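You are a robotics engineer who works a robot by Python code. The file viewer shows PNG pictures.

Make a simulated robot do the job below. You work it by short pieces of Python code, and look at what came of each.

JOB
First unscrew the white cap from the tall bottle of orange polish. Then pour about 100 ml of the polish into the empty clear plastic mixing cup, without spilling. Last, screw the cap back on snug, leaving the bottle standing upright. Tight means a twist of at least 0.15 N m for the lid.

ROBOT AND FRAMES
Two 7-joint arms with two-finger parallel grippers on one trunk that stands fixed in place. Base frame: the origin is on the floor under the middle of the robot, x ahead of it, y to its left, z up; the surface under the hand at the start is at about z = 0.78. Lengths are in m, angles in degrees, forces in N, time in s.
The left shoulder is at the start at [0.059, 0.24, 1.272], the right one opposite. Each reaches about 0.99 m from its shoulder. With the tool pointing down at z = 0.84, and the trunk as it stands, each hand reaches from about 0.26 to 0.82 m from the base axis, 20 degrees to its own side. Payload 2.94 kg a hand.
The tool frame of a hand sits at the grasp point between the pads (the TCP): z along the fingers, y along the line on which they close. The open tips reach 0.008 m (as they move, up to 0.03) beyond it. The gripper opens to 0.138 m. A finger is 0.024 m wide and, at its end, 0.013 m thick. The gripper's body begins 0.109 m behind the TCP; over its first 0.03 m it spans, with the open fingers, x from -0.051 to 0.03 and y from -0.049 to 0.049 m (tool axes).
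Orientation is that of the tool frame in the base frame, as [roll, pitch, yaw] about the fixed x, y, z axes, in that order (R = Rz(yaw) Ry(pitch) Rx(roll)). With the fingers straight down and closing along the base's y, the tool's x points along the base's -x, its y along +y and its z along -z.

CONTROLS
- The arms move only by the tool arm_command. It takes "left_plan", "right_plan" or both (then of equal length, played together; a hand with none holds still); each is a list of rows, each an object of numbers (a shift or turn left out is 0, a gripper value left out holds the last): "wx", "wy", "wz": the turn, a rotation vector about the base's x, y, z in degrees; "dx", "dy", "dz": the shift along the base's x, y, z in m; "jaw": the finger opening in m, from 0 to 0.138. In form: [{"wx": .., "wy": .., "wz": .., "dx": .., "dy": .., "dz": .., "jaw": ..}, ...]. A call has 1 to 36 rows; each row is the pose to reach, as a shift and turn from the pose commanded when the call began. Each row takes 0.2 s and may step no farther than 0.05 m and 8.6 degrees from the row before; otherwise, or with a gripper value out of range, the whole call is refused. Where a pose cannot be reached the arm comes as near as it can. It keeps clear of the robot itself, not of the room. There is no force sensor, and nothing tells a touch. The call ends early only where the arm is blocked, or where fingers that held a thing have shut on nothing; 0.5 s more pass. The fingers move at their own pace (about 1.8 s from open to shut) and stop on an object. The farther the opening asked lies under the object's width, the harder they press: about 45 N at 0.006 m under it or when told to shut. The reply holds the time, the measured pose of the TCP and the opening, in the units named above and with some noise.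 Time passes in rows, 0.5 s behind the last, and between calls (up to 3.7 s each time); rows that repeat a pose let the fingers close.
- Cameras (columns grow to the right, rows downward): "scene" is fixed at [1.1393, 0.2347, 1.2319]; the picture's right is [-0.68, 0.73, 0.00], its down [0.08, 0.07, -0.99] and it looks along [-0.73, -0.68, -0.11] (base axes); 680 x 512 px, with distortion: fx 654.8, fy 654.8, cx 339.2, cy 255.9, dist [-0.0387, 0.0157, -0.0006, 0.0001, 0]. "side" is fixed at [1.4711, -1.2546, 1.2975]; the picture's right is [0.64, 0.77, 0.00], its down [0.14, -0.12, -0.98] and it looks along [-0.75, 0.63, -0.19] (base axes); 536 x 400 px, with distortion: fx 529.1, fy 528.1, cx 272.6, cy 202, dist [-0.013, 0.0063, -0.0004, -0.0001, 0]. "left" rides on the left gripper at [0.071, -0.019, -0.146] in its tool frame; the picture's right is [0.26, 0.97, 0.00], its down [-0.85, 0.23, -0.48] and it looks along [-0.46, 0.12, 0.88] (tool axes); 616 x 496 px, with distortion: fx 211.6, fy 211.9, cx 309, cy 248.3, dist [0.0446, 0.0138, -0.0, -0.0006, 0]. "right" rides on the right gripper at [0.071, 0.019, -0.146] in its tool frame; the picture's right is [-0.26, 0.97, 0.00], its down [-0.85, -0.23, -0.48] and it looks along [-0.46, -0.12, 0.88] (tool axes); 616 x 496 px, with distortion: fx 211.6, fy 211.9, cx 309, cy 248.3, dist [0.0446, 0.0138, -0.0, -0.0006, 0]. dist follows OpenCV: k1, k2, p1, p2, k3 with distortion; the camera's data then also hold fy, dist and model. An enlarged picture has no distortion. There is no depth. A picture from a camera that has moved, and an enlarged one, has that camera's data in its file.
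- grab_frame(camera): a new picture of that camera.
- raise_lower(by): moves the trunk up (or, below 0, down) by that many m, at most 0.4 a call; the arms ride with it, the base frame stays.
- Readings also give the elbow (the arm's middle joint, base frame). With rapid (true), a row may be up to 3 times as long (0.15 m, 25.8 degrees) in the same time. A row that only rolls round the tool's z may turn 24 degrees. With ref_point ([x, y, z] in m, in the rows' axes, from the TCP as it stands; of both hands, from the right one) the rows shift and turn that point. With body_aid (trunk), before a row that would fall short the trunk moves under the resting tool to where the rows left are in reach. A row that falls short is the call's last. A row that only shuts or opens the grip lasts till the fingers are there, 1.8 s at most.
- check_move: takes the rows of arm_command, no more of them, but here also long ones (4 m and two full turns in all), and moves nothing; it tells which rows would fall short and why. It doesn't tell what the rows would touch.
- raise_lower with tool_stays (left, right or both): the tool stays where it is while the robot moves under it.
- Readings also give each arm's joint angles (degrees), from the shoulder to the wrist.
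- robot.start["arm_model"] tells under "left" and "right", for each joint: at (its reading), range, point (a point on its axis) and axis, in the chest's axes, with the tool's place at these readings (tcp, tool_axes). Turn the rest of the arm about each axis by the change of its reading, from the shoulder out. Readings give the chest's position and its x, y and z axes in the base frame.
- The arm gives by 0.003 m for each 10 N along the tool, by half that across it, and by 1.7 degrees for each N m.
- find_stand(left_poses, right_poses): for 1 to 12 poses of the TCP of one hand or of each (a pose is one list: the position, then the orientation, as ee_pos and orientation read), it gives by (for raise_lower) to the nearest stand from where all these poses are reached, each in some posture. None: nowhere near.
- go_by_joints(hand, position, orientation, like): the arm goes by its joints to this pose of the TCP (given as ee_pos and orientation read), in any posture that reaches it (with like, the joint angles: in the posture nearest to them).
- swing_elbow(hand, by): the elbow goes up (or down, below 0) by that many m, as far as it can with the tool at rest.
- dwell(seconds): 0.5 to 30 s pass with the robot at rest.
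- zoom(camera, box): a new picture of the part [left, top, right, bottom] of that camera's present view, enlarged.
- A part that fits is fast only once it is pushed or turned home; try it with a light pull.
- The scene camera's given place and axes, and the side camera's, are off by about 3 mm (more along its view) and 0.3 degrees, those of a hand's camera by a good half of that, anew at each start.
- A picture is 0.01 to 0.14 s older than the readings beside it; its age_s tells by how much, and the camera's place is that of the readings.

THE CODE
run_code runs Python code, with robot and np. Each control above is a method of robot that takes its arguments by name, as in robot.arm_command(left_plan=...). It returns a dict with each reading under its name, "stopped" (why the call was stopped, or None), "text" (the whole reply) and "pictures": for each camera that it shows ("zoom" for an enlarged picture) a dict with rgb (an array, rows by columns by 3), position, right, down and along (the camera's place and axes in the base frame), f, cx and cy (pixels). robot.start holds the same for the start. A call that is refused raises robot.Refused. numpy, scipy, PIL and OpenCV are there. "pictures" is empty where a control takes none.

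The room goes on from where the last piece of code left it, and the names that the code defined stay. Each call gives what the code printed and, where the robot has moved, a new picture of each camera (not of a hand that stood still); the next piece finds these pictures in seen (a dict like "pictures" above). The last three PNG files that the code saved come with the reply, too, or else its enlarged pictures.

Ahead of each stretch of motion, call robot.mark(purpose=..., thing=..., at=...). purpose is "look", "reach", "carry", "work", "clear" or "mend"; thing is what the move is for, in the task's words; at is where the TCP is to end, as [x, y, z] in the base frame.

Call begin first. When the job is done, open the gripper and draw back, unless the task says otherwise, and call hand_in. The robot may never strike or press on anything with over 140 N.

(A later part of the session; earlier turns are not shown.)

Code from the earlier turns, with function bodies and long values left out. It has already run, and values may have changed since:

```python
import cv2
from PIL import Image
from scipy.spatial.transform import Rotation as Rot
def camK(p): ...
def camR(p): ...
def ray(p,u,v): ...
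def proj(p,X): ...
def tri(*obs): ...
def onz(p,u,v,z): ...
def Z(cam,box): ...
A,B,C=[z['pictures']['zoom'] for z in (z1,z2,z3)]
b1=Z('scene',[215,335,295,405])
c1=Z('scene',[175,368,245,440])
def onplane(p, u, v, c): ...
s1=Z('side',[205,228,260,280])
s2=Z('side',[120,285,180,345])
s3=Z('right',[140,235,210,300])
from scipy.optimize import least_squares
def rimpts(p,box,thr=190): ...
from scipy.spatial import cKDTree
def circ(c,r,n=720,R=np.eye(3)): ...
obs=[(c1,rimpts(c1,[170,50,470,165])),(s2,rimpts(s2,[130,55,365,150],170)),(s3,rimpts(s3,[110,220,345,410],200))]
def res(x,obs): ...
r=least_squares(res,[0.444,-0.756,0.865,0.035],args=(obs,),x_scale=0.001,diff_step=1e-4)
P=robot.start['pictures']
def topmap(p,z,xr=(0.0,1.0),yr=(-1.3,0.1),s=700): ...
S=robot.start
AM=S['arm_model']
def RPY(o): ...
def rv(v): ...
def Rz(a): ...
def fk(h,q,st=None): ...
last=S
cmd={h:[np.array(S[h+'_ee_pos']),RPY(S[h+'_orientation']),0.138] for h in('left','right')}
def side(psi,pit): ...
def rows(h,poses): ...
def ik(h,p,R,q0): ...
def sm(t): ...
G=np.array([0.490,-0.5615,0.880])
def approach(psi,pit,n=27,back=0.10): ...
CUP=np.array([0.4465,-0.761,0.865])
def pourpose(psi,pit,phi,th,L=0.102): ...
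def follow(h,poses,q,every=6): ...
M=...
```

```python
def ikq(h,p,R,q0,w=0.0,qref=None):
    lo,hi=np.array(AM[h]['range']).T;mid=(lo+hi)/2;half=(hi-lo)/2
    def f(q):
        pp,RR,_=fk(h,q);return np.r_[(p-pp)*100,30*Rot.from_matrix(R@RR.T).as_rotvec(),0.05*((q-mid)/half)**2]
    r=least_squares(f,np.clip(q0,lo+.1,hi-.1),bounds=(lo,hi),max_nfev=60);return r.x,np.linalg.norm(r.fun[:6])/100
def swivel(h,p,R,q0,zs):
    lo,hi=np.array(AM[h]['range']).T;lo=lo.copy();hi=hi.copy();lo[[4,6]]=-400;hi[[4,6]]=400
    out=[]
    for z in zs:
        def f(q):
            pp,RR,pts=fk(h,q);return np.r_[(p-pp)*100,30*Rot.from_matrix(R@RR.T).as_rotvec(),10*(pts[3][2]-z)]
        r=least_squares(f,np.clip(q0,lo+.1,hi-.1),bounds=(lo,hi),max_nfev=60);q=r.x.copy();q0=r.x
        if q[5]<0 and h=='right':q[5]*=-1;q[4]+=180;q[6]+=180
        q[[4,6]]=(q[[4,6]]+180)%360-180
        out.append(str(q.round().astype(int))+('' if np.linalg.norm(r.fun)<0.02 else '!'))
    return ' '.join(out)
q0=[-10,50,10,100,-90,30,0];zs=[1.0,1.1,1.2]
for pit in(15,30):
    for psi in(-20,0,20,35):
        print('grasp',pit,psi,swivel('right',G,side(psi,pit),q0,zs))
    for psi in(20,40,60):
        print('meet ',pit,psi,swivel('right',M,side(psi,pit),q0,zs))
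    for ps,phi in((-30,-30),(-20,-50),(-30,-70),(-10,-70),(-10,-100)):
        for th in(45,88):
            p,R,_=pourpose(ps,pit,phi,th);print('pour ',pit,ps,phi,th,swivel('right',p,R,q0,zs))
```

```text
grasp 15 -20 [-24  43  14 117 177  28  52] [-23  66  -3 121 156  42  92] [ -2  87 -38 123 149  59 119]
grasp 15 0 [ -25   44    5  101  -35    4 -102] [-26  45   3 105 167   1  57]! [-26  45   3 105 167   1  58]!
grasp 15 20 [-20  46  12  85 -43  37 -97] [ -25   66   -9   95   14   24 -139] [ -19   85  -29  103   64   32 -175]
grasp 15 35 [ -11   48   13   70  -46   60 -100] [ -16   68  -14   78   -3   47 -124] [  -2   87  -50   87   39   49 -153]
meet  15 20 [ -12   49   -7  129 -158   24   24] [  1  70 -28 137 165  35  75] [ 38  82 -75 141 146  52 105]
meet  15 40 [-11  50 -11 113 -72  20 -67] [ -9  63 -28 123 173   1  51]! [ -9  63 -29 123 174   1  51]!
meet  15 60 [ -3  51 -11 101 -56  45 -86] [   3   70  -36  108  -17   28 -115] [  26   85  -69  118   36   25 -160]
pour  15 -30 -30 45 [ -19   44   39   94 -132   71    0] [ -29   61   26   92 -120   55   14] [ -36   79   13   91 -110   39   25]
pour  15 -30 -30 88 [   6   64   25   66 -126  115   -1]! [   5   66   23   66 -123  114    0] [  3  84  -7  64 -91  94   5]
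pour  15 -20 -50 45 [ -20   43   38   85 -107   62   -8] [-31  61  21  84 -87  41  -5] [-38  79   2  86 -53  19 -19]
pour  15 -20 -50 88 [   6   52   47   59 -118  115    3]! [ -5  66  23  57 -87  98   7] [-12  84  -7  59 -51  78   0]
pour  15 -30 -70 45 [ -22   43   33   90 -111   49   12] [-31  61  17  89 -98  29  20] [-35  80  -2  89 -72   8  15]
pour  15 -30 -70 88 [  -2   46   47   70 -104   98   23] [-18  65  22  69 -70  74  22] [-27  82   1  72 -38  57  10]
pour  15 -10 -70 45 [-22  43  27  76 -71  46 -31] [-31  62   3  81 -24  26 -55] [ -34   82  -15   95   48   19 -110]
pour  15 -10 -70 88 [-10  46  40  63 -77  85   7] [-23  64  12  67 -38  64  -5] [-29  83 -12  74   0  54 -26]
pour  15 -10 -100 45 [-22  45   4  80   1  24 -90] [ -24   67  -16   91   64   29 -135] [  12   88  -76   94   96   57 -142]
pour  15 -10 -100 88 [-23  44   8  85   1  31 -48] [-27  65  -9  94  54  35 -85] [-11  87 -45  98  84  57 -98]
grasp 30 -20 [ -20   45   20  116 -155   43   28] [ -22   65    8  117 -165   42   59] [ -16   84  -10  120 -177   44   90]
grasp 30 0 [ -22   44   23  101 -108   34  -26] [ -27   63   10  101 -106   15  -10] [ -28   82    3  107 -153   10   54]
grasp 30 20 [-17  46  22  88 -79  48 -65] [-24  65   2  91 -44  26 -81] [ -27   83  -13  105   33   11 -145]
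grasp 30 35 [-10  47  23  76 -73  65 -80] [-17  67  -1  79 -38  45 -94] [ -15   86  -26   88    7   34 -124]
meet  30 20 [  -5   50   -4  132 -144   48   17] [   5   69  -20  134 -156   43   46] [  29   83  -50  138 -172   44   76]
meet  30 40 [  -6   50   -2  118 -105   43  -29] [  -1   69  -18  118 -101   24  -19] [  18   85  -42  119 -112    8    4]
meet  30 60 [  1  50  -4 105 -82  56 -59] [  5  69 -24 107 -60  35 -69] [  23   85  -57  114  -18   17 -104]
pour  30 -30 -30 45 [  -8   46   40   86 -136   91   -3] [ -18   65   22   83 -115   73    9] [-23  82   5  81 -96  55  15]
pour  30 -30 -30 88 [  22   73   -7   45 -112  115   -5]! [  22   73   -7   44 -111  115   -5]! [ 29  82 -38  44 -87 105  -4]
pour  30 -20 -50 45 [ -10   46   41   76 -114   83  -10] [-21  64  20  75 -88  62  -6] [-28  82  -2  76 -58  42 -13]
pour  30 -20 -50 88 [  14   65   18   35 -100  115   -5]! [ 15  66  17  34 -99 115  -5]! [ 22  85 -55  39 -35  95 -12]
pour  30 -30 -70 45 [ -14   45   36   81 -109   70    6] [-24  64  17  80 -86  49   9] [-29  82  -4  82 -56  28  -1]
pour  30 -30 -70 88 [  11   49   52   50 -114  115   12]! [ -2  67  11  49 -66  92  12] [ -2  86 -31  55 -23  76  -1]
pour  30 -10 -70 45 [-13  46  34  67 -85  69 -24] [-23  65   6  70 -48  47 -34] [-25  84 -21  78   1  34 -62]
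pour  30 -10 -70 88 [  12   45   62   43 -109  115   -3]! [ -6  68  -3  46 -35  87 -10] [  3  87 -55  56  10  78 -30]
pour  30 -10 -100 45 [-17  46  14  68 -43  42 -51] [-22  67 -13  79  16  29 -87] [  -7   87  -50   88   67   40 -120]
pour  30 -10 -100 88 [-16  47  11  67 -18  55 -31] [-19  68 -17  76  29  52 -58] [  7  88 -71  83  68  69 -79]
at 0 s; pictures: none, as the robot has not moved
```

```python
def handpts(j):
    P_=[]
    for s in(-1,1):
        for x in(-0.012,0.012):
            for z in(0.02,0,-0.03,-0.06):
                P_+=[[x,s*j/2,z],[x,s*(j/2+0.028),z]]
        for x in(-0.055,0.04):
            for z in(-0.109,-0.15,-0.19):P_.append([x,s*0.06,z])
        P_+=[[0.095,s*0.04,-0.14],[0.095,s*0.04,-0.17]]
    return np.array(P_)
def clear(poses,c,r,ztop):
    o=[]
    for p,R,j in poses:
        W=p+handpts(j)@R.T;dr=np.maximum(np.linalg.norm(W[:,:2]-np.array(c)[:2],axis=1)-r,0);dz=np.maximum(W[:,2]-ztop,0);o.append(np.hypot(dr,dz).min())
    return np.array(o)
def steps(h,poses):
    p0,R0,_=cmd[h];a=[];b=[]
    for p,R,j in poses:
        a.append(np.linalg.norm(p-p0));b.append(np.degrees(Rot.from_matrix(R@R0.T).magnitude()));p0,R0=p,R
    return round(max(a),4),round(max(b),2)
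def bez(P_,t):
    P_=[np.array(p,float) for p in P_]
    while len(P_)>1:P_=[a+(b-a)*t for a,b in zip(P_,P_[1:])]
    return P_[0]
def trap(t,a=0.15):
    t=float(np.clip(t,0,1));v=1/(1-a)
    return v*t*t/(2*a) if t<a else (1-v*(1-t)**2/(2*a) if t>1-a else v*(t-a/2))
PSI,PIT=22,18
Rg=side(PSI,PIT);pre=G-Rg[:,2]*0.075;p0=cmd['right'][0];n=26
ap=[]
for i in range(1,n+1):
    t=i/n;s=trap(t,0.1)
    ap.append((bez([p0,[0.36,-0.62,1.03],pre-Rg[:,2]*0.05+[0,0,0.02],pre],trap(t)),side(PSI,90+(PIT-90)*sm(t))@Rz(-(180-PSI)*(1-s)),0.138-0.043*min(1,t*1.5)))
q=follow('right',ap,S['right_joint angles'],4)
print(steps('right',ap),clear(ap,G,0.029,0.985).round(3),clear(ap,CUP,0.036,0.87).min())
M=np.array([0.50,-0.245,0.93])
Ld=RPY([180,0,180])
pl0=cmd['left'][0];hov=np.array([M[0],M[1],1.125])
q=follow('left',[(pl0+(hov-pl0)*t,Ld,None) for t in np.linspace(.1,1,10)]+[(np.array([M[0],M[1],1.035]),Ld,None)],S['left_joint angles'],3)
for yaw in(-170,-190):
    lp=[(pl0+(hov-pl0)*sm(i/n),Rz(yaw*trap(i/n,0.1))@Ld,0.138-0.078*min(1,1.5*i/n)) for i in range(1,n+1)]
    print(steps('left',lp),robot.check_move(right_plan=rows('right',ap+[(G,Rg,None),(M,side(55,PIT),None),(M,side(55,PIT),None)]),left_plan=rows('left',lp+[lp[-1]]*2+[(np.array([M[0],M[1],1.035]),lp[-1][1],None)]))['text'])
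```

```text
1 [  42.  125.  -41.  125.  -63.   74. -155.] 0.0 elbow [ 0.01 -0.57  1.44] wrist [ 0.32 -0.42  1.36]
   5 [  41.  133.  -61.  119.  -57.   54. -151.] 0.0 elbow [-0.02 -0.55  1.46] wrist [ 0.3  -0.51  1.32]
   9 [  47.  132.  -85.  115.  -40.   34. -154.] 0.0 elbow [-0.03 -0.56  1.44] wrist [ 0.26 -0.6   1.26]
   13 [  71.  130. -120.  114.   -7.   22. -172.] 0.0 elbow [-0.05 -0.58  1.39] wrist [ 0.22 -0.65  1.18]
   17 [ 106.  133. -147.  110.   15.   25. -172.] 0.1015 elbow [-0.07 -0.59  1.31] wrist [ 0.22 -0.68  1.14]
   21 [  72.  109. -142.  110.   71.   51. -172.] 0.1174 elbow [ 0.07 -0.61  1.34] wrist [ 0.19 -0.68  1.01]
   25 [  49.  104. -120.  108.   75.   57. -172.] 0.0353 elbow [ 0.08 -0.62  1.32] wrist [ 0.2  -0.68  0.98]
(np.float64(0.0263), np.float64(7.92)) [0.178 0.175 0.172 0.165 0.156 0.143 0.119 0.097 0.079 0.064 0.052 0.044
 0.038 0.034 0.03  0.029 0.032 0.038 0.039 0.04  0.04  0.04  0.04  0.039
 0.039 0.039] 0.06567895926507988
   1 [ 111.   16.  -55.   56.   95. -113.   67.] 0.0 elbow [0.41 0.16 1.38] wrist [ 0.62 -0.09  1.52]
   4 [ 107.   13.  -56.   66.   95. -109.   78.] 0.0 elbow [0.41 0.15 1.35] wrist [ 0.57 -0.15  1.47]
   7 [ 105.    7.  -58.   70.   93. -105.   86.] 0.0 elbow [0.41 0.12 1.33] wrist [ 0.53 -0.21  1.42]
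   10 [ 96.   1. -66.  74.  87. -96.  91.] 0.0 elbow [0.41 0.1  1.26] wrist [ 0.5  -0.24  1.29]
(np.float64(0.0172), np.float64(7.26)) right hand would fall short: row 17, 18, 19, 20, 21, 22, 23, 24, 25, 26, 27, 28, 29 (row 17: joint 3, 7 at its end (1 is at the shoulder); short by 0.006 m and 4.0 degrees; another posture of the arm reaches the last pose; with body_aid the robot looks for a place from which the rows are in reach)
(np.float64(0.0172), np.float64(8.12)) left hand would fall short: row 24, 25, 26, 27, 28, 29 (row 24: joint 5, 7 at its end (1 is at the shoulder); short by 0.002 m and 64.0 degrees; another posture of the arm reaches the last pose; with body_aid the robot looks for a place from which the rows are in reach)
right hand would fall short: row 17, 18, 19, 20, 21, 22, 23, 24, 25, 26, 27, 28 (row 17: joint 3, 7 at its end (1 is at the shoulder); short by 0.006 m and 4.0 degrees; another posture of the arm reaches the last pose; with body_aid the robot looks for a place from which the rows are in reach)
at 0 s; pictures: scene, side
```

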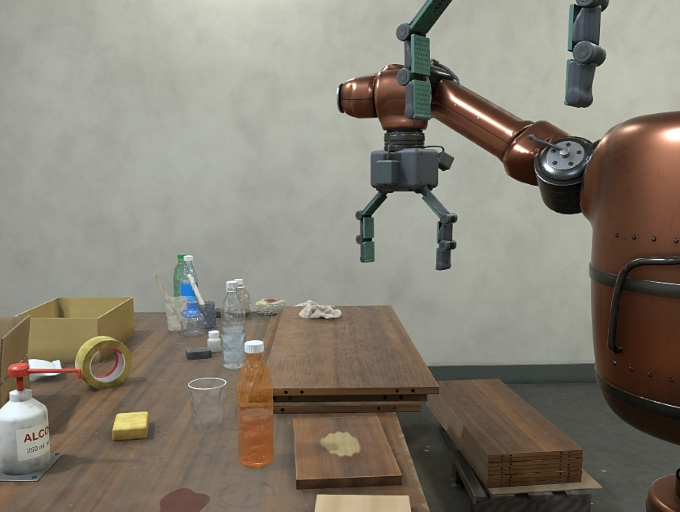

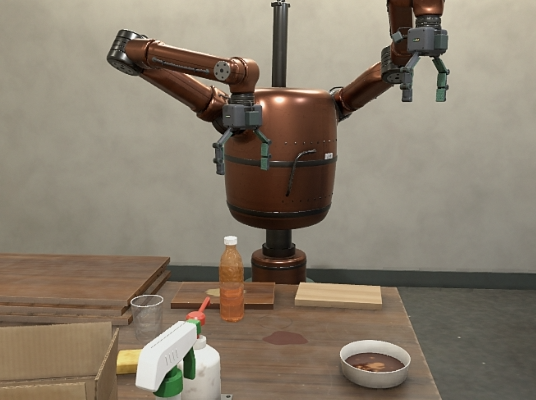

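```python
def rows(h,poses):
    p0,R0,_=cmd[h];out=[];wp=np.zeros(3)
    for p,R,j in poses:
        d=np.array(p)-p0;w=Rot.from_matrix(R@R0.T).as_rotvec(degrees=True);nw=np.linalg.norm(w)
        if nw>1e-6: w=min([w+k*360*w/nw for k in(-1,0,1)],key=lambda v:np.linalg.norm(v-wp))
        wp=w
        r=dict(dx=d[0],dy=d[1],dz=d[2],wx=w[0],wy=w[1],wz=w[2])
        if j is not None:r['jaw']=j
        out.append({k:float(v) for k,v in r.items()})
    return out
def ikz(h,p,R,q0,z):
    lo,hi=np.array(AM[h]['range']).T
    def f(q):
        pp,RR,pts=fk(h,q);return np.r_[(p-pp)*100,30*Rot.from_matrix(R@RR.T).as_rotvec(),10*(pts[3][2]-z)]
    return least_squares(f,np.clip(q0,lo+.1,hi-.1),bounds=(lo,hi)).x
pre=G-Rg[:,2]*0.10+[0,0,0.015]
qs=np.array(S['right_joint angles'])
for ez in(1.02,1.07,1.12):
    qg=ikz('right',pre,Rg,[-22,55,4,90,-40,30,-100],ez);print(qg.round(1))
    path=[fk('right',qs+(qg-qs)*t)[:2]+(0.138,) for t in np.linspace(0,1,11)]
    print(np.array([p[0] for p in path]).round(3).tolist());print(clear(path,G,0.029,0.985).round(3),clear(path,CUP,0.036,0.87).round(3))
print(Rot.from_matrix(Rg).as_euler('xyz',degrees=True),pre)
# stack of boards corner
print(tri((A,372,219),(B,78,259)))
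```

```text
[-29.6  43.6  28.2  89.  -52.   50.8 -88. ]
[[0.319, -0.398, 1.113], [0.352, -0.366, 1.097], [0.382, -0.335, 1.084], [0.41, -0.312, 1.074], [0.436, -0.301, 1.067], [0.46, -0.306, 1.061], [0.48, -0.33, 1.051], [0.491, -0.374, 1.033], [0.487, -0.437, 1.006], [0.459, -0.514, 0.97], [0.402, -0.597, 0.926]]
[0.18  0.16  0.16  0.172 0.168 0.141 0.113 0.091 0.039 0.    0.071] [0.338 0.339 0.351 0.37  0.375 0.351 0.308 0.267 0.21  0.133 0.058]
[-35.4  52.1  19.6  91.2 -34.8  42.  -98.5]
[[0.319, -0.398, 1.113], [0.347, -0.363, 1.094], [0.372, -0.332, 1.079], [0.396, -0.307, 1.068], [0.42, -0.295, 1.06], [0.444, -0.299, 1.052], [0.465, -0.323, 1.041], [0.478, -0.366, 1.023], [0.477, -0.43, 0.997], [0.454, -0.509, 0.964], [0.402, -0.597, 0.926]]
[0.18  0.164 0.17  0.18  0.163 0.14  0.114 0.082 0.024 0.    0.071] [0.338 0.341 0.356 0.374 0.374 0.34  0.3   0.263 0.199 0.132 0.058]
[ -40.4   60.6   12.4   94.6  -14.8   35.7 -112.9]
[[0.319, -0.398, 1.113], [0.34, -0.359, 1.094], [0.36, -0.325, 1.079], [0.381, -0.299, 1.069], [0.404, -0.286, 1.062], [0.428, -0.291, 1.054], [0.451, -0.315, 1.043], [0.467, -0.36, 1.024], [0.469, -0.424, 0.998], [0.45, -0.506, 0.964], [0.402, -0.597, 0.926]]
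[0.18  0.171 0.183 0.189 0.167 0.142 0.12  0.078 0.019 0.    0.071] [0.338 0.345 0.365 0.382 0.373 0.336 0.298 0.264 0.194 0.133 0.058]
[180. -72.  22.] [ 0.4018 -0.5971  0.9259]
(array([ 0.3243, -0.7488,  0.8275]), [0.0032, 0.0032])
at 0 s; pictures: none, as the robot has not moved
```

```python
res_=[]
for psi in(0,10,20):
  for pit in(30,45):
    for pos in([0.36,-0.57,0.98],[0.35,-0.53,1.0],[0.38,-0.57,0.96]):
      for ez in(1.08,1.15):
        R=side(psi,pit);qg=ikz('right',np.array(pos),R,[-22,55,4,100,-70,50,-60],ez)
        path=[fk('right',qs+(qg-qs)*t)[:2]+(0.138,) for t in np.linspace(0,1,15)]
        pp=np.array([p[0] for p in path])
        print(psi,pit,pos,ez,qg.round().astype(int),'len',np.linalg.norm(np.diff(pp,axis=0),axis=1).sum().round(3),'clr',clear(path,G,0.029,0.985).min().round(3))
```

```text
0 30 [0.36, -0.57, 0.98] 1.08 [-45  44  41 118 -93  36 -30] len 0.51 clr 0.011
0 30 [0.36, -0.57, 0.98] 1.15 [-54  54  36 117 -85  23 -31] len 0.496 clr 0.003
0 30 [0.35, -0.53, 1.0] 1.08 [-47  42  44 126 -99  39 -21] len 0.481 clr 0.037
0 30 [0.35, -0.53, 1.0] 1.15 [-55  51  41 126 -97  27 -17] len 0.464 clr 0.036
0 30 [0.38, -0.57, 0.96] 1.08 [-43  46  36 115 -94  33 -29] len 0.506 clr 0.001
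0 30 [0.38, -0.57, 0.96] 1.15 [-51  57  31 115 -87  19 -28] len 0.488 clr 0.0
0 45 [0.36, -0.57, 0.98] 1.08 [ -38   49   47  119 -103   60  -14] len 0.439 clr 0.008
0 45 [0.36, -0.57, 0.98] 1.15 [-48  58  44 118 -98  47 -11] len 0.427 clr 0.0
0 45 [0.35, -0.53, 1.0] 1.08 [ -39   48   49  127 -105   63   -7] len 0.404 clr 0.037
0 45 [0.35, -0.53, 1.0] 1.15 [ -49   57   48  126 -102   51   -3] len 0.393 clr 0.035
0 45 [0.38, -0.57, 0.96] 1.08 [ -36   51   42  116 -105   57  -13] len 0.439 clr 0.0
0 45 [0.38, -0.57, 0.96] 1.15 [ -45   61   39  116 -101   44   -9] len 0.423 clr 0.0
10 30 [0.36, -0.57, 0.98] 1.08 [-44  45  40 111 -77  42 -50] len 0.498 clr 0.015
10 30 [0.36, -0.57, 0.98] 1.15 [-53  55  34 112 -62  28 -58] len 0.496 clr 0.012
10 30 [0.35, -0.53, 1.0] 1.08 [-46  43  42 120 -83  43 -41] len 0.472 clr 0.025
10 30 [0.35, -0.53, 1.0] 1.15 [-55  52  38 120 -72  29 -47] len 0.467 clr 0.028
10 30 [0.38, -0.57, 0.96] 1.08 [-42  48  35 109 -76  38 -51] len 0.498 clr 0.0
10 30 [0.38, -0.57, 0.96] 1.15 [-50  58  28 110 -59  24 -61] len 0.495 clr 0.0
10 45 [0.36, -0.57, 0.98] 1.08 [-37  50  46 113 -93  62 -30] len 0.433 clr 0.013
10 45 [0.36, -0.57, 0.98] 1.15 [-47  59  43 112 -86  49 -30] len 0.425 clr 0.0
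10 45 [0.35, -0.53, 1.0] 1.08 [-39  49  48 121 -96  64 -23] len 0.4 clr 0.03
10 45 [0.35, -0.53, 1.0] 1.15 [-49  57  46 120 -90  51 -22] len 0.394 clr 0.027
10 45 [0.38, -0.57, 0.96] 1.08 [-35  52  41 110 -94  58 -30] len 0.435 clr 0.0
10 45 [0.38, -0.57, 0.96] 1.15 [-45  62  38 110 -87  45 -30] len 0.424 clr 0.0
20 30 [0.36, -0.57, 0.98] 1.08 [-41  48  39 105 -67  50 -63] len 0.473 clr 0.006
20 30 [0.36, -0.57, 0.98] 1.15 [-51  57  33 106 -51  38 -74] len 0.473 clr 0.009
20 30 [0.35, -0.53, 1.0] 1.08 [-43  45  41 113 -71  50 -56] len 0.449 clr 0.019
20 30 [0.35, -0.53, 1.0] 1.15 [-53  54  36 114 -58  37 -65] len 0.449 clr 0.02
20 30 [0.38, -0.57, 0.96] 1.08 [-39  50  34 103 -66  46 -65] len 0.475 clr 0.0
20 30 [0.38, -0.57, 0.96] 1.15 [-48  60  27 104 -47  34 -77] len 0.475 clr 0.0
20 45 [0.36, -0.57, 0.98] 1.08 [-35  52  45 107 -85  66 -44] len 0.419 clr 0.011
20 45 [0.36, -0.57, 0.98] 1.15 [-46  60  41 107 -75  53 -46] len 0.413 clr 0.005
20 45 [0.35, -0.53, 1.0] 1.08 [-37  50  47 115 -87  67 -37] len 0.387 clr 0.022
20 45 [0.35, -0.53, 1.0] 1.15 [-48  59  45 115 -80  54 -39] len 0.384 clr 0.022
20 45 [0.38, -0.57, 0.96] 1.08 [-33  53  40 105 -86  63 -44] len 0.423 clr 0.0
20 45 [0.38, -0.57, 0.96] 1.15 [-43  63  36 105 -75  49 -47] len 0.414 clr 0.0
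at 0 s; pictures: none, as the robot has not moved
```

```python
import time,re
def approach(psi,pit,n=26,psi0=None,rollend=1.0,back=0.08):
    Rg=side(psi,pit);pre=G-Rg[:,2]*back;p0=cmd['right'][0];ap=[]
    psi0=psi if psi0 is None else psi0
    for i in range(1,n+1):
        t=i/n;s=trap(t/rollend,0.1);ps=psi0+(psi-psi0)*sm((t-0.4)/0.6)
        yaw=180+(psi-180)*s
        ap.append((bez([p0,[0.34,-0.56,1.04],pre-Rg[:,2]*0.05+[0,0,0.02],pre],trap(t)),side(ps,90+(pit-90)*sm(t))@Rz(-(yaw-ps)),0.138-0.043*min(1,t*1.5)))
    return ap
t0=time.time()
for psi,pit,psi0,re_ in[(-25,20,None,1),(-15,20,None,1),(-5,20,None,1),(5,20,None,1),(20,25,-30,1),(20,25,-30,0.75),(30,25,None,0.75),(-15,30,None,1),(0,30,None,1),(10,30,-20,1)]:
    ap=approach(psi,pit,20,psi0,re_)
    seq=ap+[(G,side(psi,pit),None),(G+[0,0,.05],side(psi,pit),None),(M,side(55,pit),None)]+[pourpose(-20,pit,-70,th) for th in(45,65,90)]
    print(psi,pit,psi0,re_,robot.check_move(right_plan=rows('right',seq))['text'][:190],round(time.time()-t0))
```

```text
-25 20 None 1 right hand would fall short: row 14, 15, 16, 17, 18, 19, 20, 21, 22, 23, 24, 25 (row 14: joint 3, 5 at its end (1 is at the shoulder); short by 0.008 m and 6.0 degrees; another posture of th 1
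-15 20 None 1 right hand would fall short: row 15, 16, 17, 18, 19, 20, 21, 22, 23, 24, 25 (row 15: joint 2, 3, 5 at its end (1 is at the shoulder); short by 0.009 m and 6.0 degrees; another posture of the 2
-5 20 None 1 every row is in reach 2
5 20 None 1 right hand would fall short: row 14, 15, 16, 17, 18, 19, 20, 21, 22, 23, 24, 25, 26 (row 14: joint 2, 3 at its end (1 is at the shoulder); short by 0.016 m and 12.0 degrees; another posture  3
20 25 -30 1 every row is in reach 4
20 25 -30 0.75 every row is in reach 4
30 25 None 0.75 every row is in reach 5
-15 30 None 1 right hand would fall short: row 17, 18, 19, 20, 21, 22, 23, 24 (row 17: joint 3, 5 at its end (1 is at the shoulder); short by 0.012 m and 11.0 degrees; another posture of the arm reaches t 5
0 30 None 1 every row is in reach 6
10 30 -20 1 every row is in reach 7
at 0 s; pictures: scene, side
```

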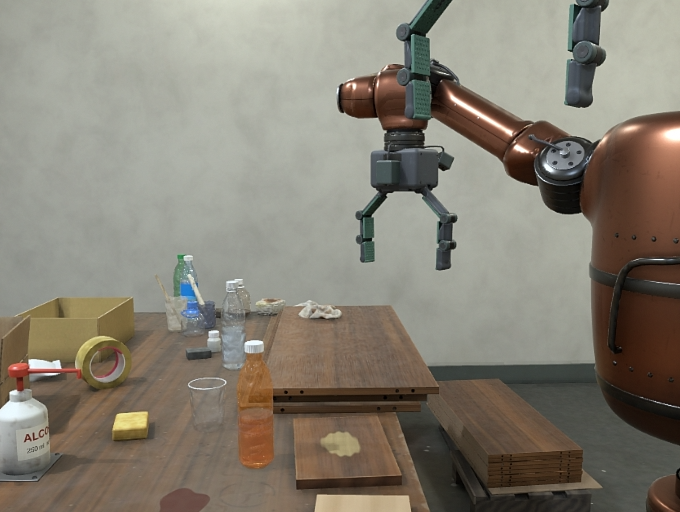

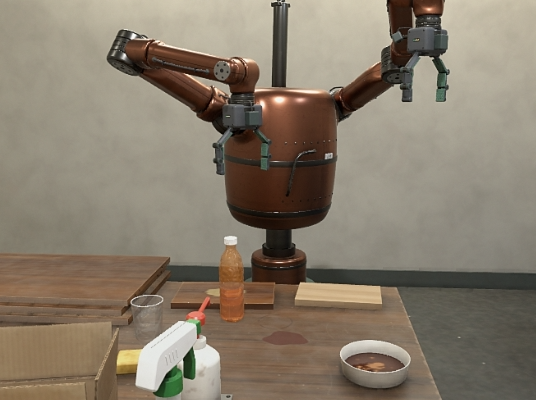

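```python
PSI,PIT=18,22
n=32
ap=approach(PSI,PIT,n,-30,0.9);Rg=side(PSI,PIT)
print(steps('right',ap),clear(ap,G,0.029,0.985).round(3),clear(ap,CUP,0.036,0.87).min())
print(robot.check_move(right_plan=rows('right',ap+[(G,Rg,None),(M,side(55,PIT),None),pourpose(-20,PIT,-70,45),pourpose(-20,PIT,-70,92)]))['text'])
lc=np.array([M[0],M[1],1.035])
for yaw in(-210,-230,-250):
    lp=[(pl0+(hov-pl0)*sm(i/12),Rz(yaw*trap(i/12,0.1))@Ld,None) for i in range(1,13)]
    lp+=[(lc,Rz(yaw+a)@Ld,None) for a in range(0,390,30)]
    print(yaw,robot.check_move(left_plan=rows('left',lp))['text'])
g1=Z('scene',[340,120,480,280]);g2=Z('side',[200,80,290,185])
```

```text
(np.float64(0.0173), np.float64(8.82)) [0.179 0.18  0.181 0.183 0.179 0.174 0.162 0.142 0.123 0.106 0.088 0.073
 0.061 0.053 0.047 0.041 0.038 0.037 0.038 0.04  0.044 0.046 0.048 0.051
 0.052 0.052 0.048 0.045 0.043 0.042 0.041 0.041] 0.07358145899760174
every row is in reach
-210 left hand would fall short: row 24, 25 (row 24: joint 5, 7 at its end (1 is at the shoulder); short by 0.002 m and 9.0 degrees; another posture of the arm reaches the last pose; with body_aid the robot looks for a place from which the rows are in reach)
-230 left hand would fall short: row 25 (row 25: joint 5, 7 at its end (1 is at the shoulder); short by 0.001 m and 19.0 degrees; another posture of the arm reaches the last pose; with body_aid the robot looks for a place from which the rows are in reach)
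-250 every row is in reach
at 0 s; pictures: scene, side, 036_zoom.png, 037_zoom.png
```

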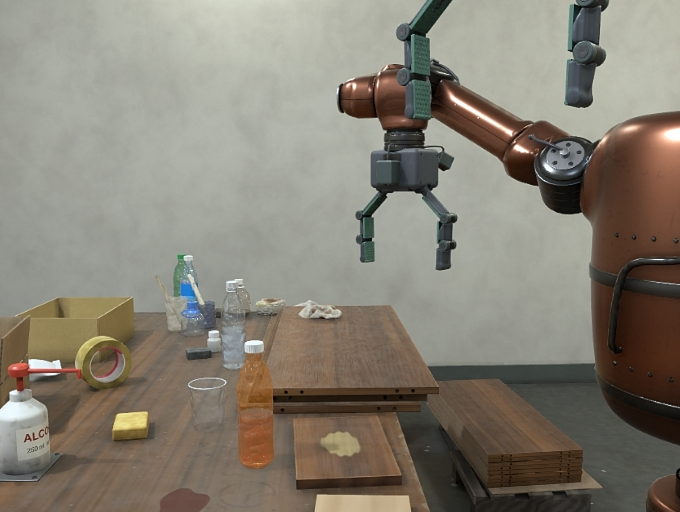

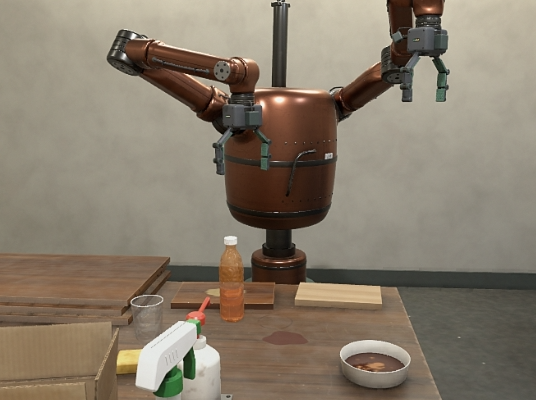

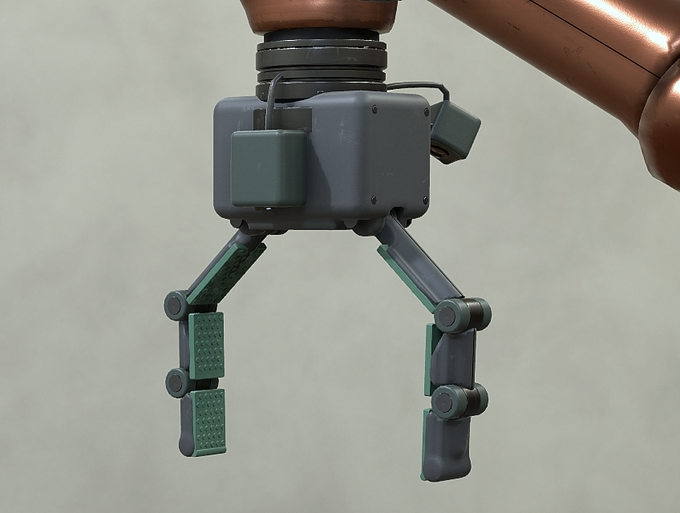

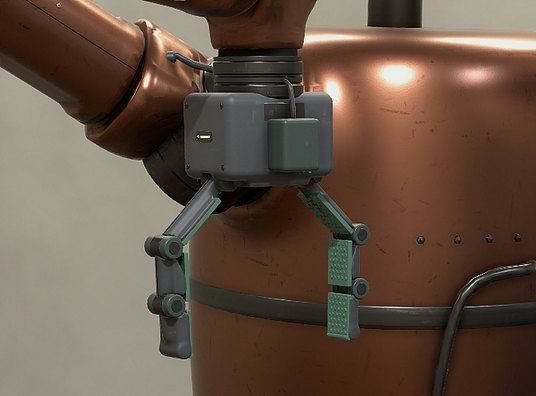

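```python
def resample(f,dmax=0.035,amax=8.0,n=None,a=0.15):
    ts=np.linspace(0,1,241);P_=[f(t) for t in ts]
    c=np.r_[0,np.cumsum([max(np.linalg.norm(u[0]-v[0])/dmax,np.degrees(Rot.from_matrix(u[1]@v[1].T).magnitude())/amax)+1e-9 for u,v in zip(P_,P_[1:])])]
    if n is None:n=max(2,int(np.ceil(c[-1]/(1-a))))
    return [f(float(np.interp(trap(i/n,a)*c[-1],c,ts))) for i in range(1,n+1)]
def go(right=None,left=None,check=True,quiet=False,**kw):
    global last
    a={}
    if right:a['right_plan']=rows('right',right)
    if left:a['left_plan']=rows('left',left)
    if check:
        t=robot.check_move(**a)['text']
        if 'every row is in reach' not in t: raise RuntimeError(t)
    r=robot.arm_command(**a,**kw);last=r
    for h,pl in(('right',right),('left',left)):
        if pl:
            js=[j for _,_,j in pl if j is not None]
            cmd[h]=[np.array(pl[-1][0]),pl[-1][1],js[-1] if js else cmd[h][2]]
            e=np.array(r[h+'_ee_pos'])-cmd[h][0];w=Rot.from_matrix(RPY(r[h+'_orientation'])@cmd[h][1].T).as_rotvec(degrees=True)
            if not quiet:print(h,'t',r['time_s'],'pos',r[h+'_ee_pos'],'err mm',(e*1000).round(1),'deg',w.round(1),'jaw',r[h+'_gripper_width'],'q',r[h+'_joint angles'],'elbow',r[h+'_elbow'])
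    if r['stopped']:print(r['text']);raise RuntimeError('stopped: '+str(r['stopped']))
    return r
B0=np.array([0.490,-0.5615,0.880])   # point on the bottle's axis to grip
G=B0-Rg[:,2]*0.012
pre=G-Rg[:,2]*0.075;p0=cmd['right'][0].copy()
def fa(t,psi0=-30):
    s=trap(t/0.95,0.1);ps=psi0+(PSI-psi0)*sm((t-0.4)/0.6);yaw=180+(PSI-180)*s
    return (bez([p0,[0.34,-0.55,1.04],pre-Rg[:,2]*0.03+[0,0,0.015],pre],trap(t)),side(ps,90+(PIT-90)*sm(t))@Rz(-(yaw-ps)),0.138 if t<0.4 else 0.095)
ap=resample(fa,amax=8.3,a=0.1);n=len(ap)
lp=[(pl0+(hov-pl0)*sm(i/n),Rz(-170*trap(i/n,0.1))@Ld,0.055) for i in range(1,n+1)]
print(n,steps('right',ap),steps('left',lp),clear(ap,B0,0.029,0.985).min())
robot.mark(purpose='reach',thing='bottle of orange polish',at=G.tolist())
go(ap,lp);
```

```text
27 (np.float64(0.0221), np.float64(8.26)) (np.float64(0.0166), np.float64(7.0)) 0.02844859784778209
right t 8.1 pos [0.4122, -0.5855, 0.9131] err mm [-1.1  0.9  0.5] deg [ 0.1 -0.1  0.1] jaw 0.0952 q [65.3, 106.8, -129.6, 93.3, -114.9, -51.7, 23.7] elbow [0.0789, -0.6115, 1.337]
left t 8.1 pos [0.5007, -0.244, 1.1261] err mm [0.7 1.  1.1] deg [ 0.2 -0.1  0.1] jaw 0.0546 q [106.8, 3.6, -64.3, 70.7, 96.5, -98.4, -80.2] elbow [0.399, 0.0937, 1.3301]
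at 8 s; pictures: scene, right, left, side
```

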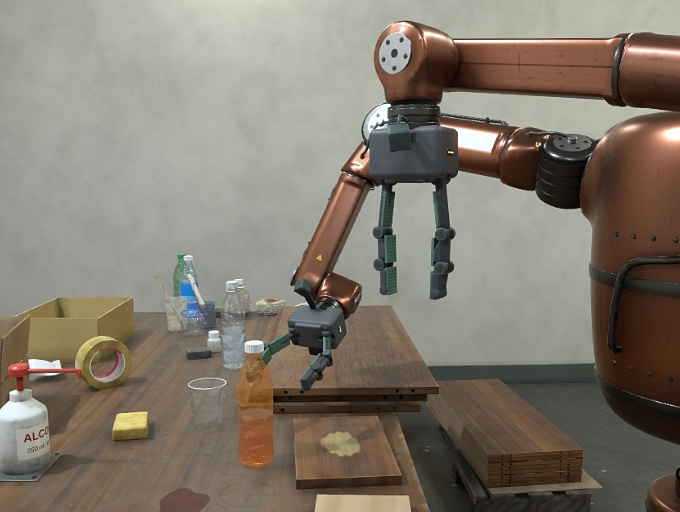

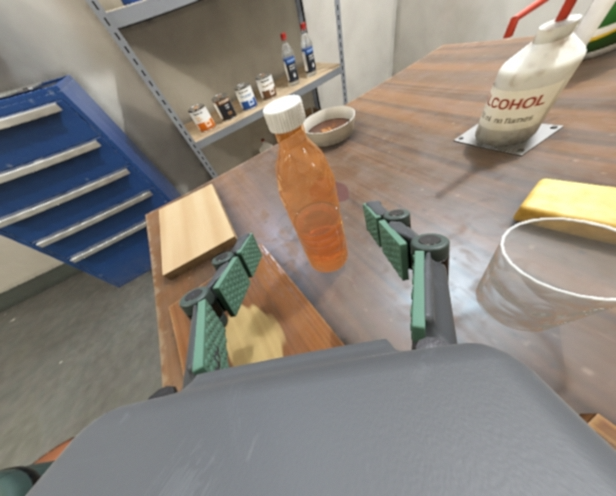

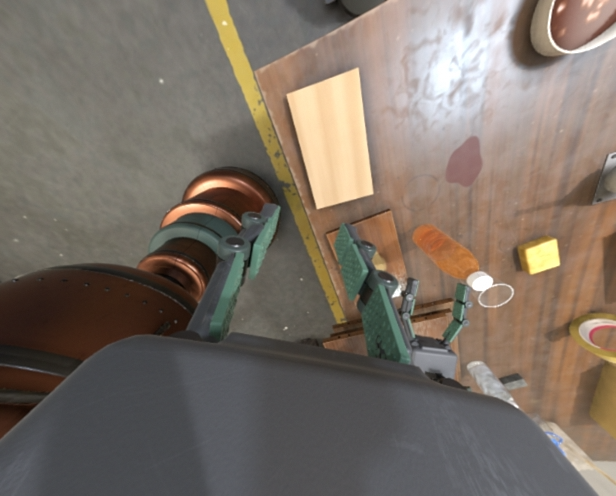

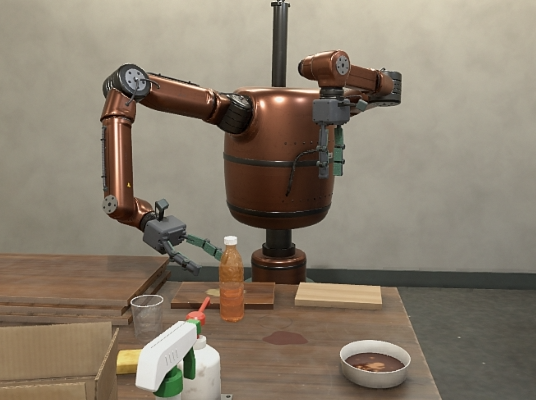

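```python
def draw(p,curves,name,col=(0,255,0)):
    im=np.ascontiguousarray(p['rgb'].copy())
    for c in curves:
        for u,v in proj(p,c):
            if 0<=u<im.shape[1]-1 and 0<=v<im.shape[0]-1: cv2.circle(im,(int(round(u)),int(round(v))),1,col,-1)
    Image.fromarray(im).save(name)
pre_seen=dict(seen)
r1=Z('right',[240,85,380,280]);r2=Z('right',[465,205,616,345]);r0=Z('right',[250,85,320,145])
bx,by=B0[:2]
draw(r1,[circ([bx,by,0.9845],0.015,24),circ([bx,by,0.9715],0.015,24),circ([bx,by,0.868],0.028,36),circ([bx,by,0.794],0.0285,36)],'a.png')
draw(r2,[circ(CUP,0.0345,48),circ([CUP[0],CUP[1],0.782],0.028,36)],'b.png')
f1=Z('scene',[360,215,470,310])
pL=np.array(last['left_ee_pos']);RL=RPY(last['left_orientation'])
draw(f1,[pL+np.array([[x,s*0.0273,z] for x in(-.012,.012) for s in(-1,1) for z in(0,0.01,0.02,0.03)])@RL.T],'c.png',(255,0,0))
```

```text
at 8 s; pictures: a.png, b.png, c.png
```

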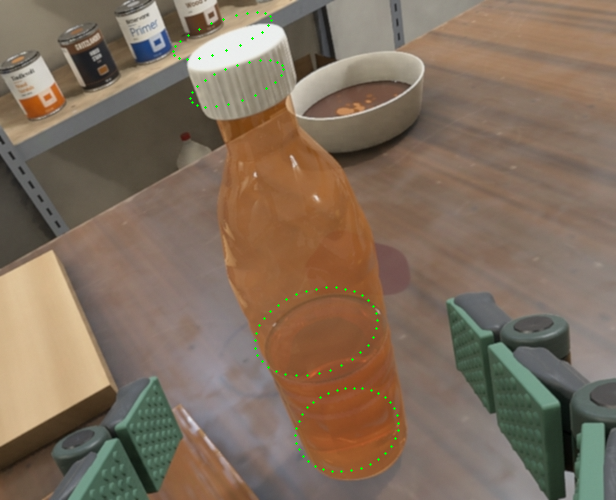

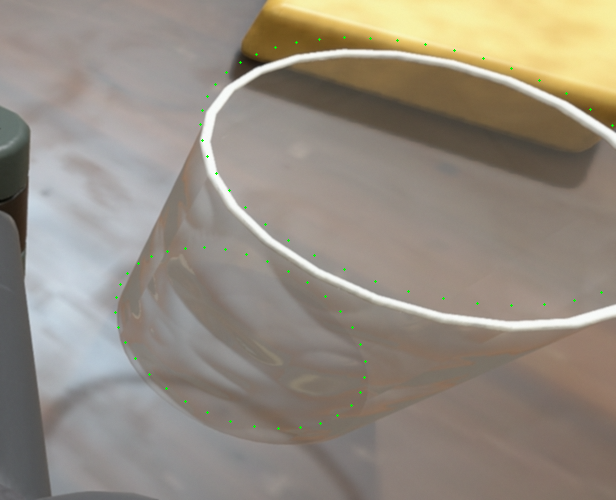

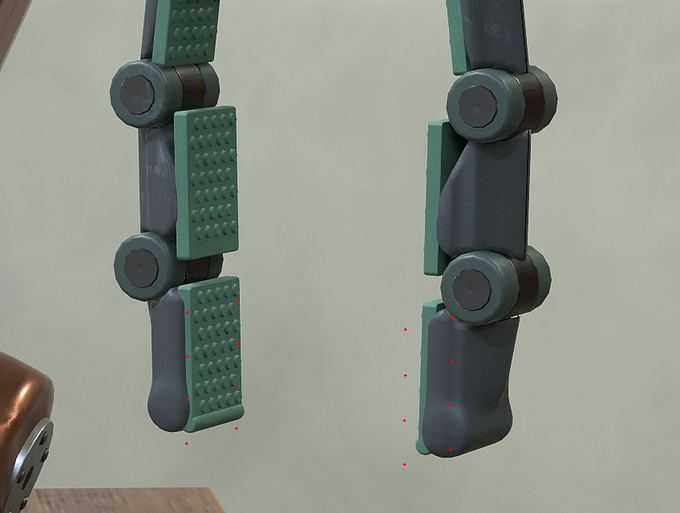

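```python
ra=Z('right',[195,225,285,320]);rb=Z('right',[345,195,435,285]);r0=Z('right',[250,85,320,145])
```

```text
at 8 s; pictures: 046_zoom.png, 047_zoom.png, 048_zoom.png
```

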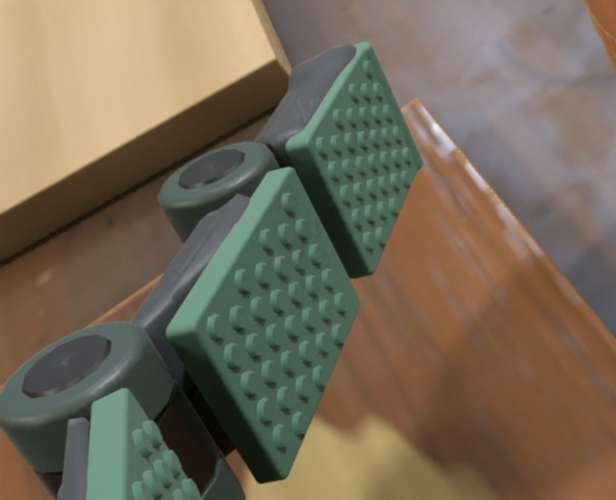

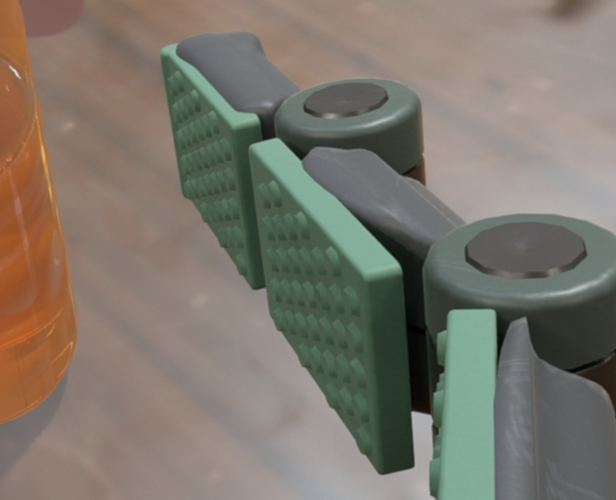

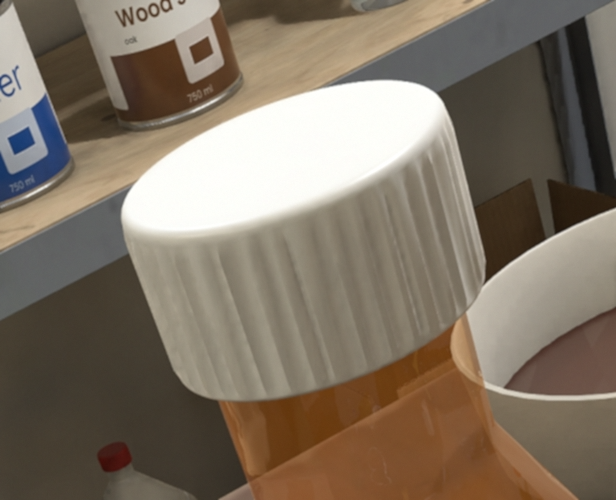

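```python
def tool(h,st=None):
    st=st or last;return np.array(st[h+'_ee_pos']),RPY(st[h+'_orientation'])
pR,RR=tool('right')
print('cam in tool',RR.T@(ra['position']-pR))
La=[(372,44),(424,166),(301,150),(373,274),(293,169),(360,304),(186,334),(286,479)]
Rb=[(161,49),(184,194),(235,127),(251,289),(250,146),(270,314),(366,277),(380,474)]
def shifted(p,d): q=dict(p);q['position']=np.array(p['position'])+d;return q
def f(x):
    d=RR@np.r_[x[0],x[1],0];w=x[2];zs=x[3:7];hy=x[7];out=[]
    for p,pts,s in((ra,La,-1),(rb,Rb,1)):
        X=np.array([[sx*w,s*hy,z] for z in zs for sx in(1,-1)])
        out.append((proj(shifted(p,d),pR+X@RR.T)-pts).ravel())
    return np.r_[np.concatenate(out),(hy-0.0483)*3000]
r=least_squares(f,[0,0,0.011,0.024,-0.008,-0.015,-0.047,0.048]);print(r.x,r.fun.round(1))
dcamR=np.r_[r.x[:2],0]
def fitcirc(p,pts,x0,fix={}):
    idx=[i for i in range(4) if i not in fix]
    def full(y):
        x=np.zeros(4);x[idx]=y
        for k,v in fix.items():x[k]=v
        return x
    def f(y):
        x=full(y);c=proj(p,circ(x[:3],x[3],3000));d,i=cKDTree(c).query(pts)
        m=c.mean(0);return d*np.sign(np.linalg.norm(np.array(pts)-m,axis=1)-np.linalg.norm(c[i]-m,axis=1))
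    r=least_squares(f,np.array(x0)[idx],x_scale=1e-3,diff_step=1e-4);return full(r.x),r.fun.round(1)
top=[(122,212),(140,180),(190,143),(260,108),(330,86),(390,80),(432,90),(447,112),(415,160),(340,203),(250,233),(170,243)]
bot=[(176,374),(200,396),(250,402),(320,392),(400,362),(460,320),(486,272)]
for d in(np.zeros(3),dcamR):
    print(fitcirc(shifted(r0,RR@d),top,[.49,-.56,.982,.015],{3:0.0148}),fitcirc(shifted(r0,RR@d),bot,[.49,-.56,.97,.015],{3:0.0149}))
    print(tri((shifted(r0,RR@d),286,160),(b1,334,58),(s1,253,73)))
```

```text
cam in tool [ 0.0703  0.0193 -0.1456]
[-0.0003 -0.0007  0.0113  0.0195 -0.0137 -0.0199 -0.0531  0.0483] [-8.7 -3.1 -9.4 -8.   3.2 -7.8 -4.4 -0.1 -2.5 -3.3 -1.9 -3.5  9.8 -5.7
  0.6  1.9  9.4 -2.   7.5 -5.9  0.3  1.9  5.1  2.8  0.6  2.2  1.1  2.
 -6.6  8.5 -4.7  9.5 -0. ]
(array([ 0.4844, -0.567 ,  0.9823,  0.0148]), array([-3.3,  0.1,  1.2,  3.6,  4.6,  2.4, -2.6, -3.2,  3. ,  3.1,  2. ,
        0.9])) (array([ 0.4875, -0.5655,  0.9681,  0.0149]), array([ 0.7, -1.3, -0.9,  0.9,  1.5, -0.3, -0.4]))
(array([ 0.4906, -0.5621,  0.9822]), [0.0032, 0.0029, 0.0022])
(array([ 0.4838, -0.5664,  0.982 ,  0.0148]), array([-3.5, -0.2,  1.2,  3.6,  4.6,  2.4, -2.7, -3.3,  2.9,  3. ,  1.9,
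        0.8])) (array([ 0.4872, -0.5648,  0.9678,  0.0149]), array([ 0.8, -1.3, -0.9,  0.8,  1.5, -0.3, -0.4]))
(array([ 0.4904, -0.5618,  0.982 ]), [0.003, 0.0028, 0.002])
at 8 s; pictures: none, as the robot has not moved
```

```python
def lin(h,p1,R1=None,j=None,dmax=0.03,amax=7,n=None,via=[],a=0.25):
    p0,R0,_=cmd[h];R1=R0 if R1 is None else R1;w=Rot.from_matrix(R1@R0.T).as_rotvec(degrees=True)
    return resample(lambda t:(bez([p0]+list(via)+[p1],t),rv(w*t)@R0,j),dmax,amax,n,a)
B0=np.array([0.4885,-0.564,0.878]);G=B0-Rg[:,2]*0.012
pl=lin('right',G,dmax=0.02)+[(G,Rg,0.049)]
robot.mark(purpose='reach',thing='bottle of orange polish',at=G.tolist())
go(pl);grasp_state=last
r1=Z('right',[190,0,400,300]);s1=Z('scene',[215,325,345,475])
```

```text
right t 10.9 pos [0.4762, -0.5687, 0.8821] err mm [-1.7 -1.3 -0.4] deg [ 0.  0. -0.] jaw 0.0572 q [57.7, 97.9, -119.1, 88.2, -109.2, -48.1, 22.0] elbow [0.1231, -0.6114, 1.3016]
at 11 s; pictures: scene, right, side, 051_zoom.png, 052_zoom.png
```

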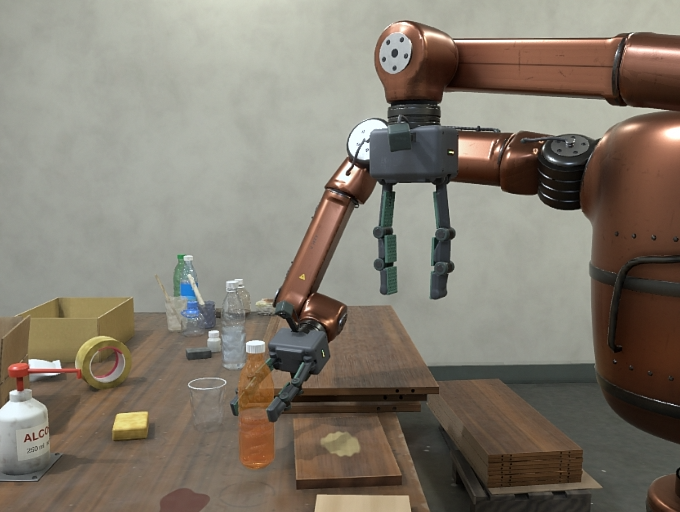

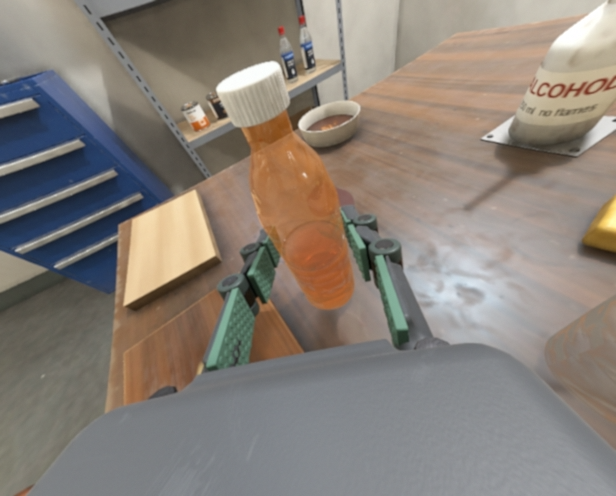

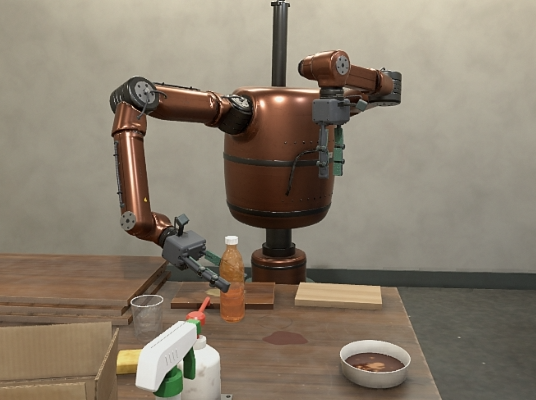

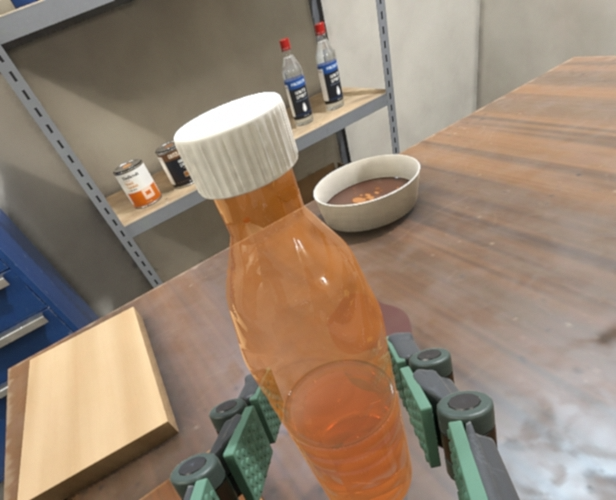

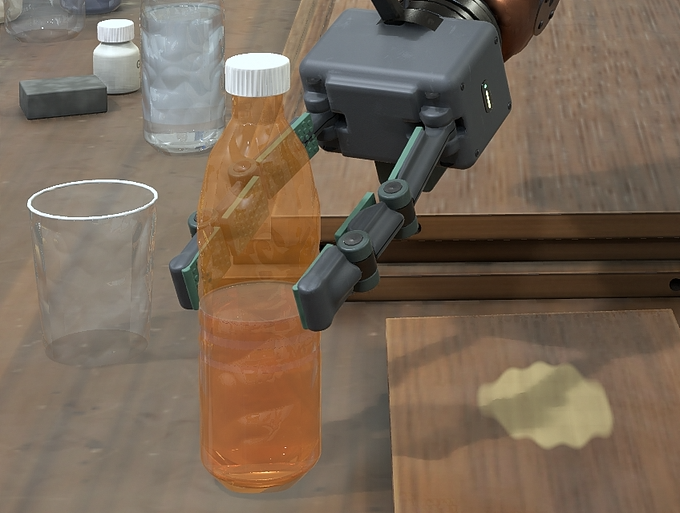

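```python
qn=last['right_joint angles']
BM=np.array([0.50,-0.245,0.925])
def hold(B,psi): R=side(psi,PIT);return np.array(B)-R[:,2]*0.012,R
def pourpose2(psi,phi,th,L=0.101):
    p=np.array([np.cos(np.radians(phi)),np.sin(np.radians(phi)),0]);l=np.cross([0,0,1],p)
    T=rv(l*th);lip=CUP+[0,0,0.022]-0.01*p;R=T@side(psi,PIT)
    return lip-T@(np.array([0,0,L])+0.012*p)-R[:,2]*0.012,R,None
for psi in(18,30,45):
    print('meet',psi);p,R=hold(BM,psi);pl=lin('right',p,R,via=[G+[0,0,0.09],p+[0,-0.1,0.01]]);q=follow('right',pl,qn,30)
    print(robot.check_move(right_plan=rows('right',pl))['text'])
for ps,phi in((-10,-100),(-20,-100),(-30,-100),(-30,-120),(-45,-120),(0,-80),(10,-80),(-40,-90)):
    print('pour',ps,phi);pl=[pourpose2(ps,phi,th) for th in np.linspace(50,92,7)];q=follow('right',lin('right',*pl[0][:2]),qn,50);follow('right',pl,q,7)
    print(robot.check_move(right_plan=rows('right',pl))['text'][:100])
```

```text
meet 18
   15 [  61.   82. -118.  130.  -52.  -57.  -49.] 0.0 elbow [ 0.21 -0.59  1.25] wrist [ 0.26 -0.32  1.03]
every row is in reach
meet 30
   15 [  63.   87. -115.  123.  -70.  -40.  -34.] 0.0 elbow [ 0.19 -0.6   1.27] wrist [ 0.28 -0.37  1.03]
every row is in reach
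meet 45
   15 [  68.   90. -110.  114. -108.  -26.    3.] 0.0 elbow [ 0.19 -0.6   1.29] wrist [ 0.32 -0.42  1.03]
every row is in reach
pour -10 -100
   10 [  42.   87. -120.   69.  -92.  -68.   75.] 0.0 elbow [ 0.14 -0.61  1.23] wrist [ 0.2 -0.7  0.9]
   6 [  40.   88. -118.   68.  -92.  -83.  116.] 0.0 elbow [ 0.14 -0.61  1.23] wrist [ 0.2  -0.71  0.9 ]
every row is in reach
pour -20 -100
   11 [  47.   92. -121.   78.  -90.  -56.   73.] 0.0 elbow [ 0.13 -0.61  1.26] wrist [ 0.21 -0.67  0.93]
   6 [  47.   93. -121.   74.  -99.  -72.  121.] 0.0 elbow [ 0.13 -0.61  1.27] wrist [ 0.21 -0.71  0.94]
every row is in reach
pour -30 -100
   12 [  52.   97. -121.   86.  -85.  -43.   70.] 0.0 elbow [ 0.12 -0.61  1.29] wrist [ 0.23 -0.65  0.96]
   6 [  54.   99. -121.   78. -109.  -59.  130.] 0.0 elbow [ 0.11 -0.61  1.3 ] wrist [ 0.22 -0.71  0.98]
every row is in reach
pour -30 -120
   12 [  41.   88. -115.   82.  -67.  -62.   57.] 0.0 elbow [ 0.14 -0.61  1.23] wrist [ 0.24 -0.62  0.9 ]
   6 [  38.   89. -110.   81.  -72.  -75.   98.] 0.0 elbow [ 0.13 -0.61  1.23] wrist [ 0.24 -0.63  0.9 ]
every row is in reach
pour -45 -120
   15 [  47.   93. -115.   93.  -52.  -49.   47.] 0.0 elbow [ 0.13 -0.61  1.27] wrist [ 0.27 -0.59  0.95]
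   6 [  44.   98. -111.   88.  -78.  -56.  105.] 0.0 elbow [ 0.11 -0.62  1.28] wrist [ 0.24 -0.63  0.96]
every row is in reach
pour 0 -80
   10 [  47.   88. -125.   62. -111.  -70.   88.] 0.0 elbow [ 0.15 -0.61  1.24] wrist [ 0.2  -0.76  0.93]
   6 [  46.   87. -125.   53. -113.  -90.  134.] 0.0 elbow [ 0.15 -0.61  1.23] wrist [ 0.2  -0.8   0.94]
every row is in reach
pour 10 -80
   9 [  39.   81. -122.   48. -109.  -84.   90.] 0.0 elbow [ 0.16 -0.6   1.19] wrist [ 0.2  -0.79  0.9 ]
   6 [  37.   81. -119.   45. -105.  -99.  131.] 0.0 elbow [ 0.15 -0.6   1.19] wrist [ 0.2  -0.79  0.9 ]
every row is in reach
pour -40 -90
   14 [  61.  104. -120.   92.  -93.  -17.   76.] 0.0001 elbow [ 0.1  -0.61  1.33] wrist [ 0.26 -0.64  1.02]
   6 [  74.  104. -126.   78. -152.  -48.  167.] 0.0 elbow [ 0.1  -0.61  1.34] wrist [ 0.26 -0.76  1.06]
every row is in reach
at 11 s; pictures: scene, side
```

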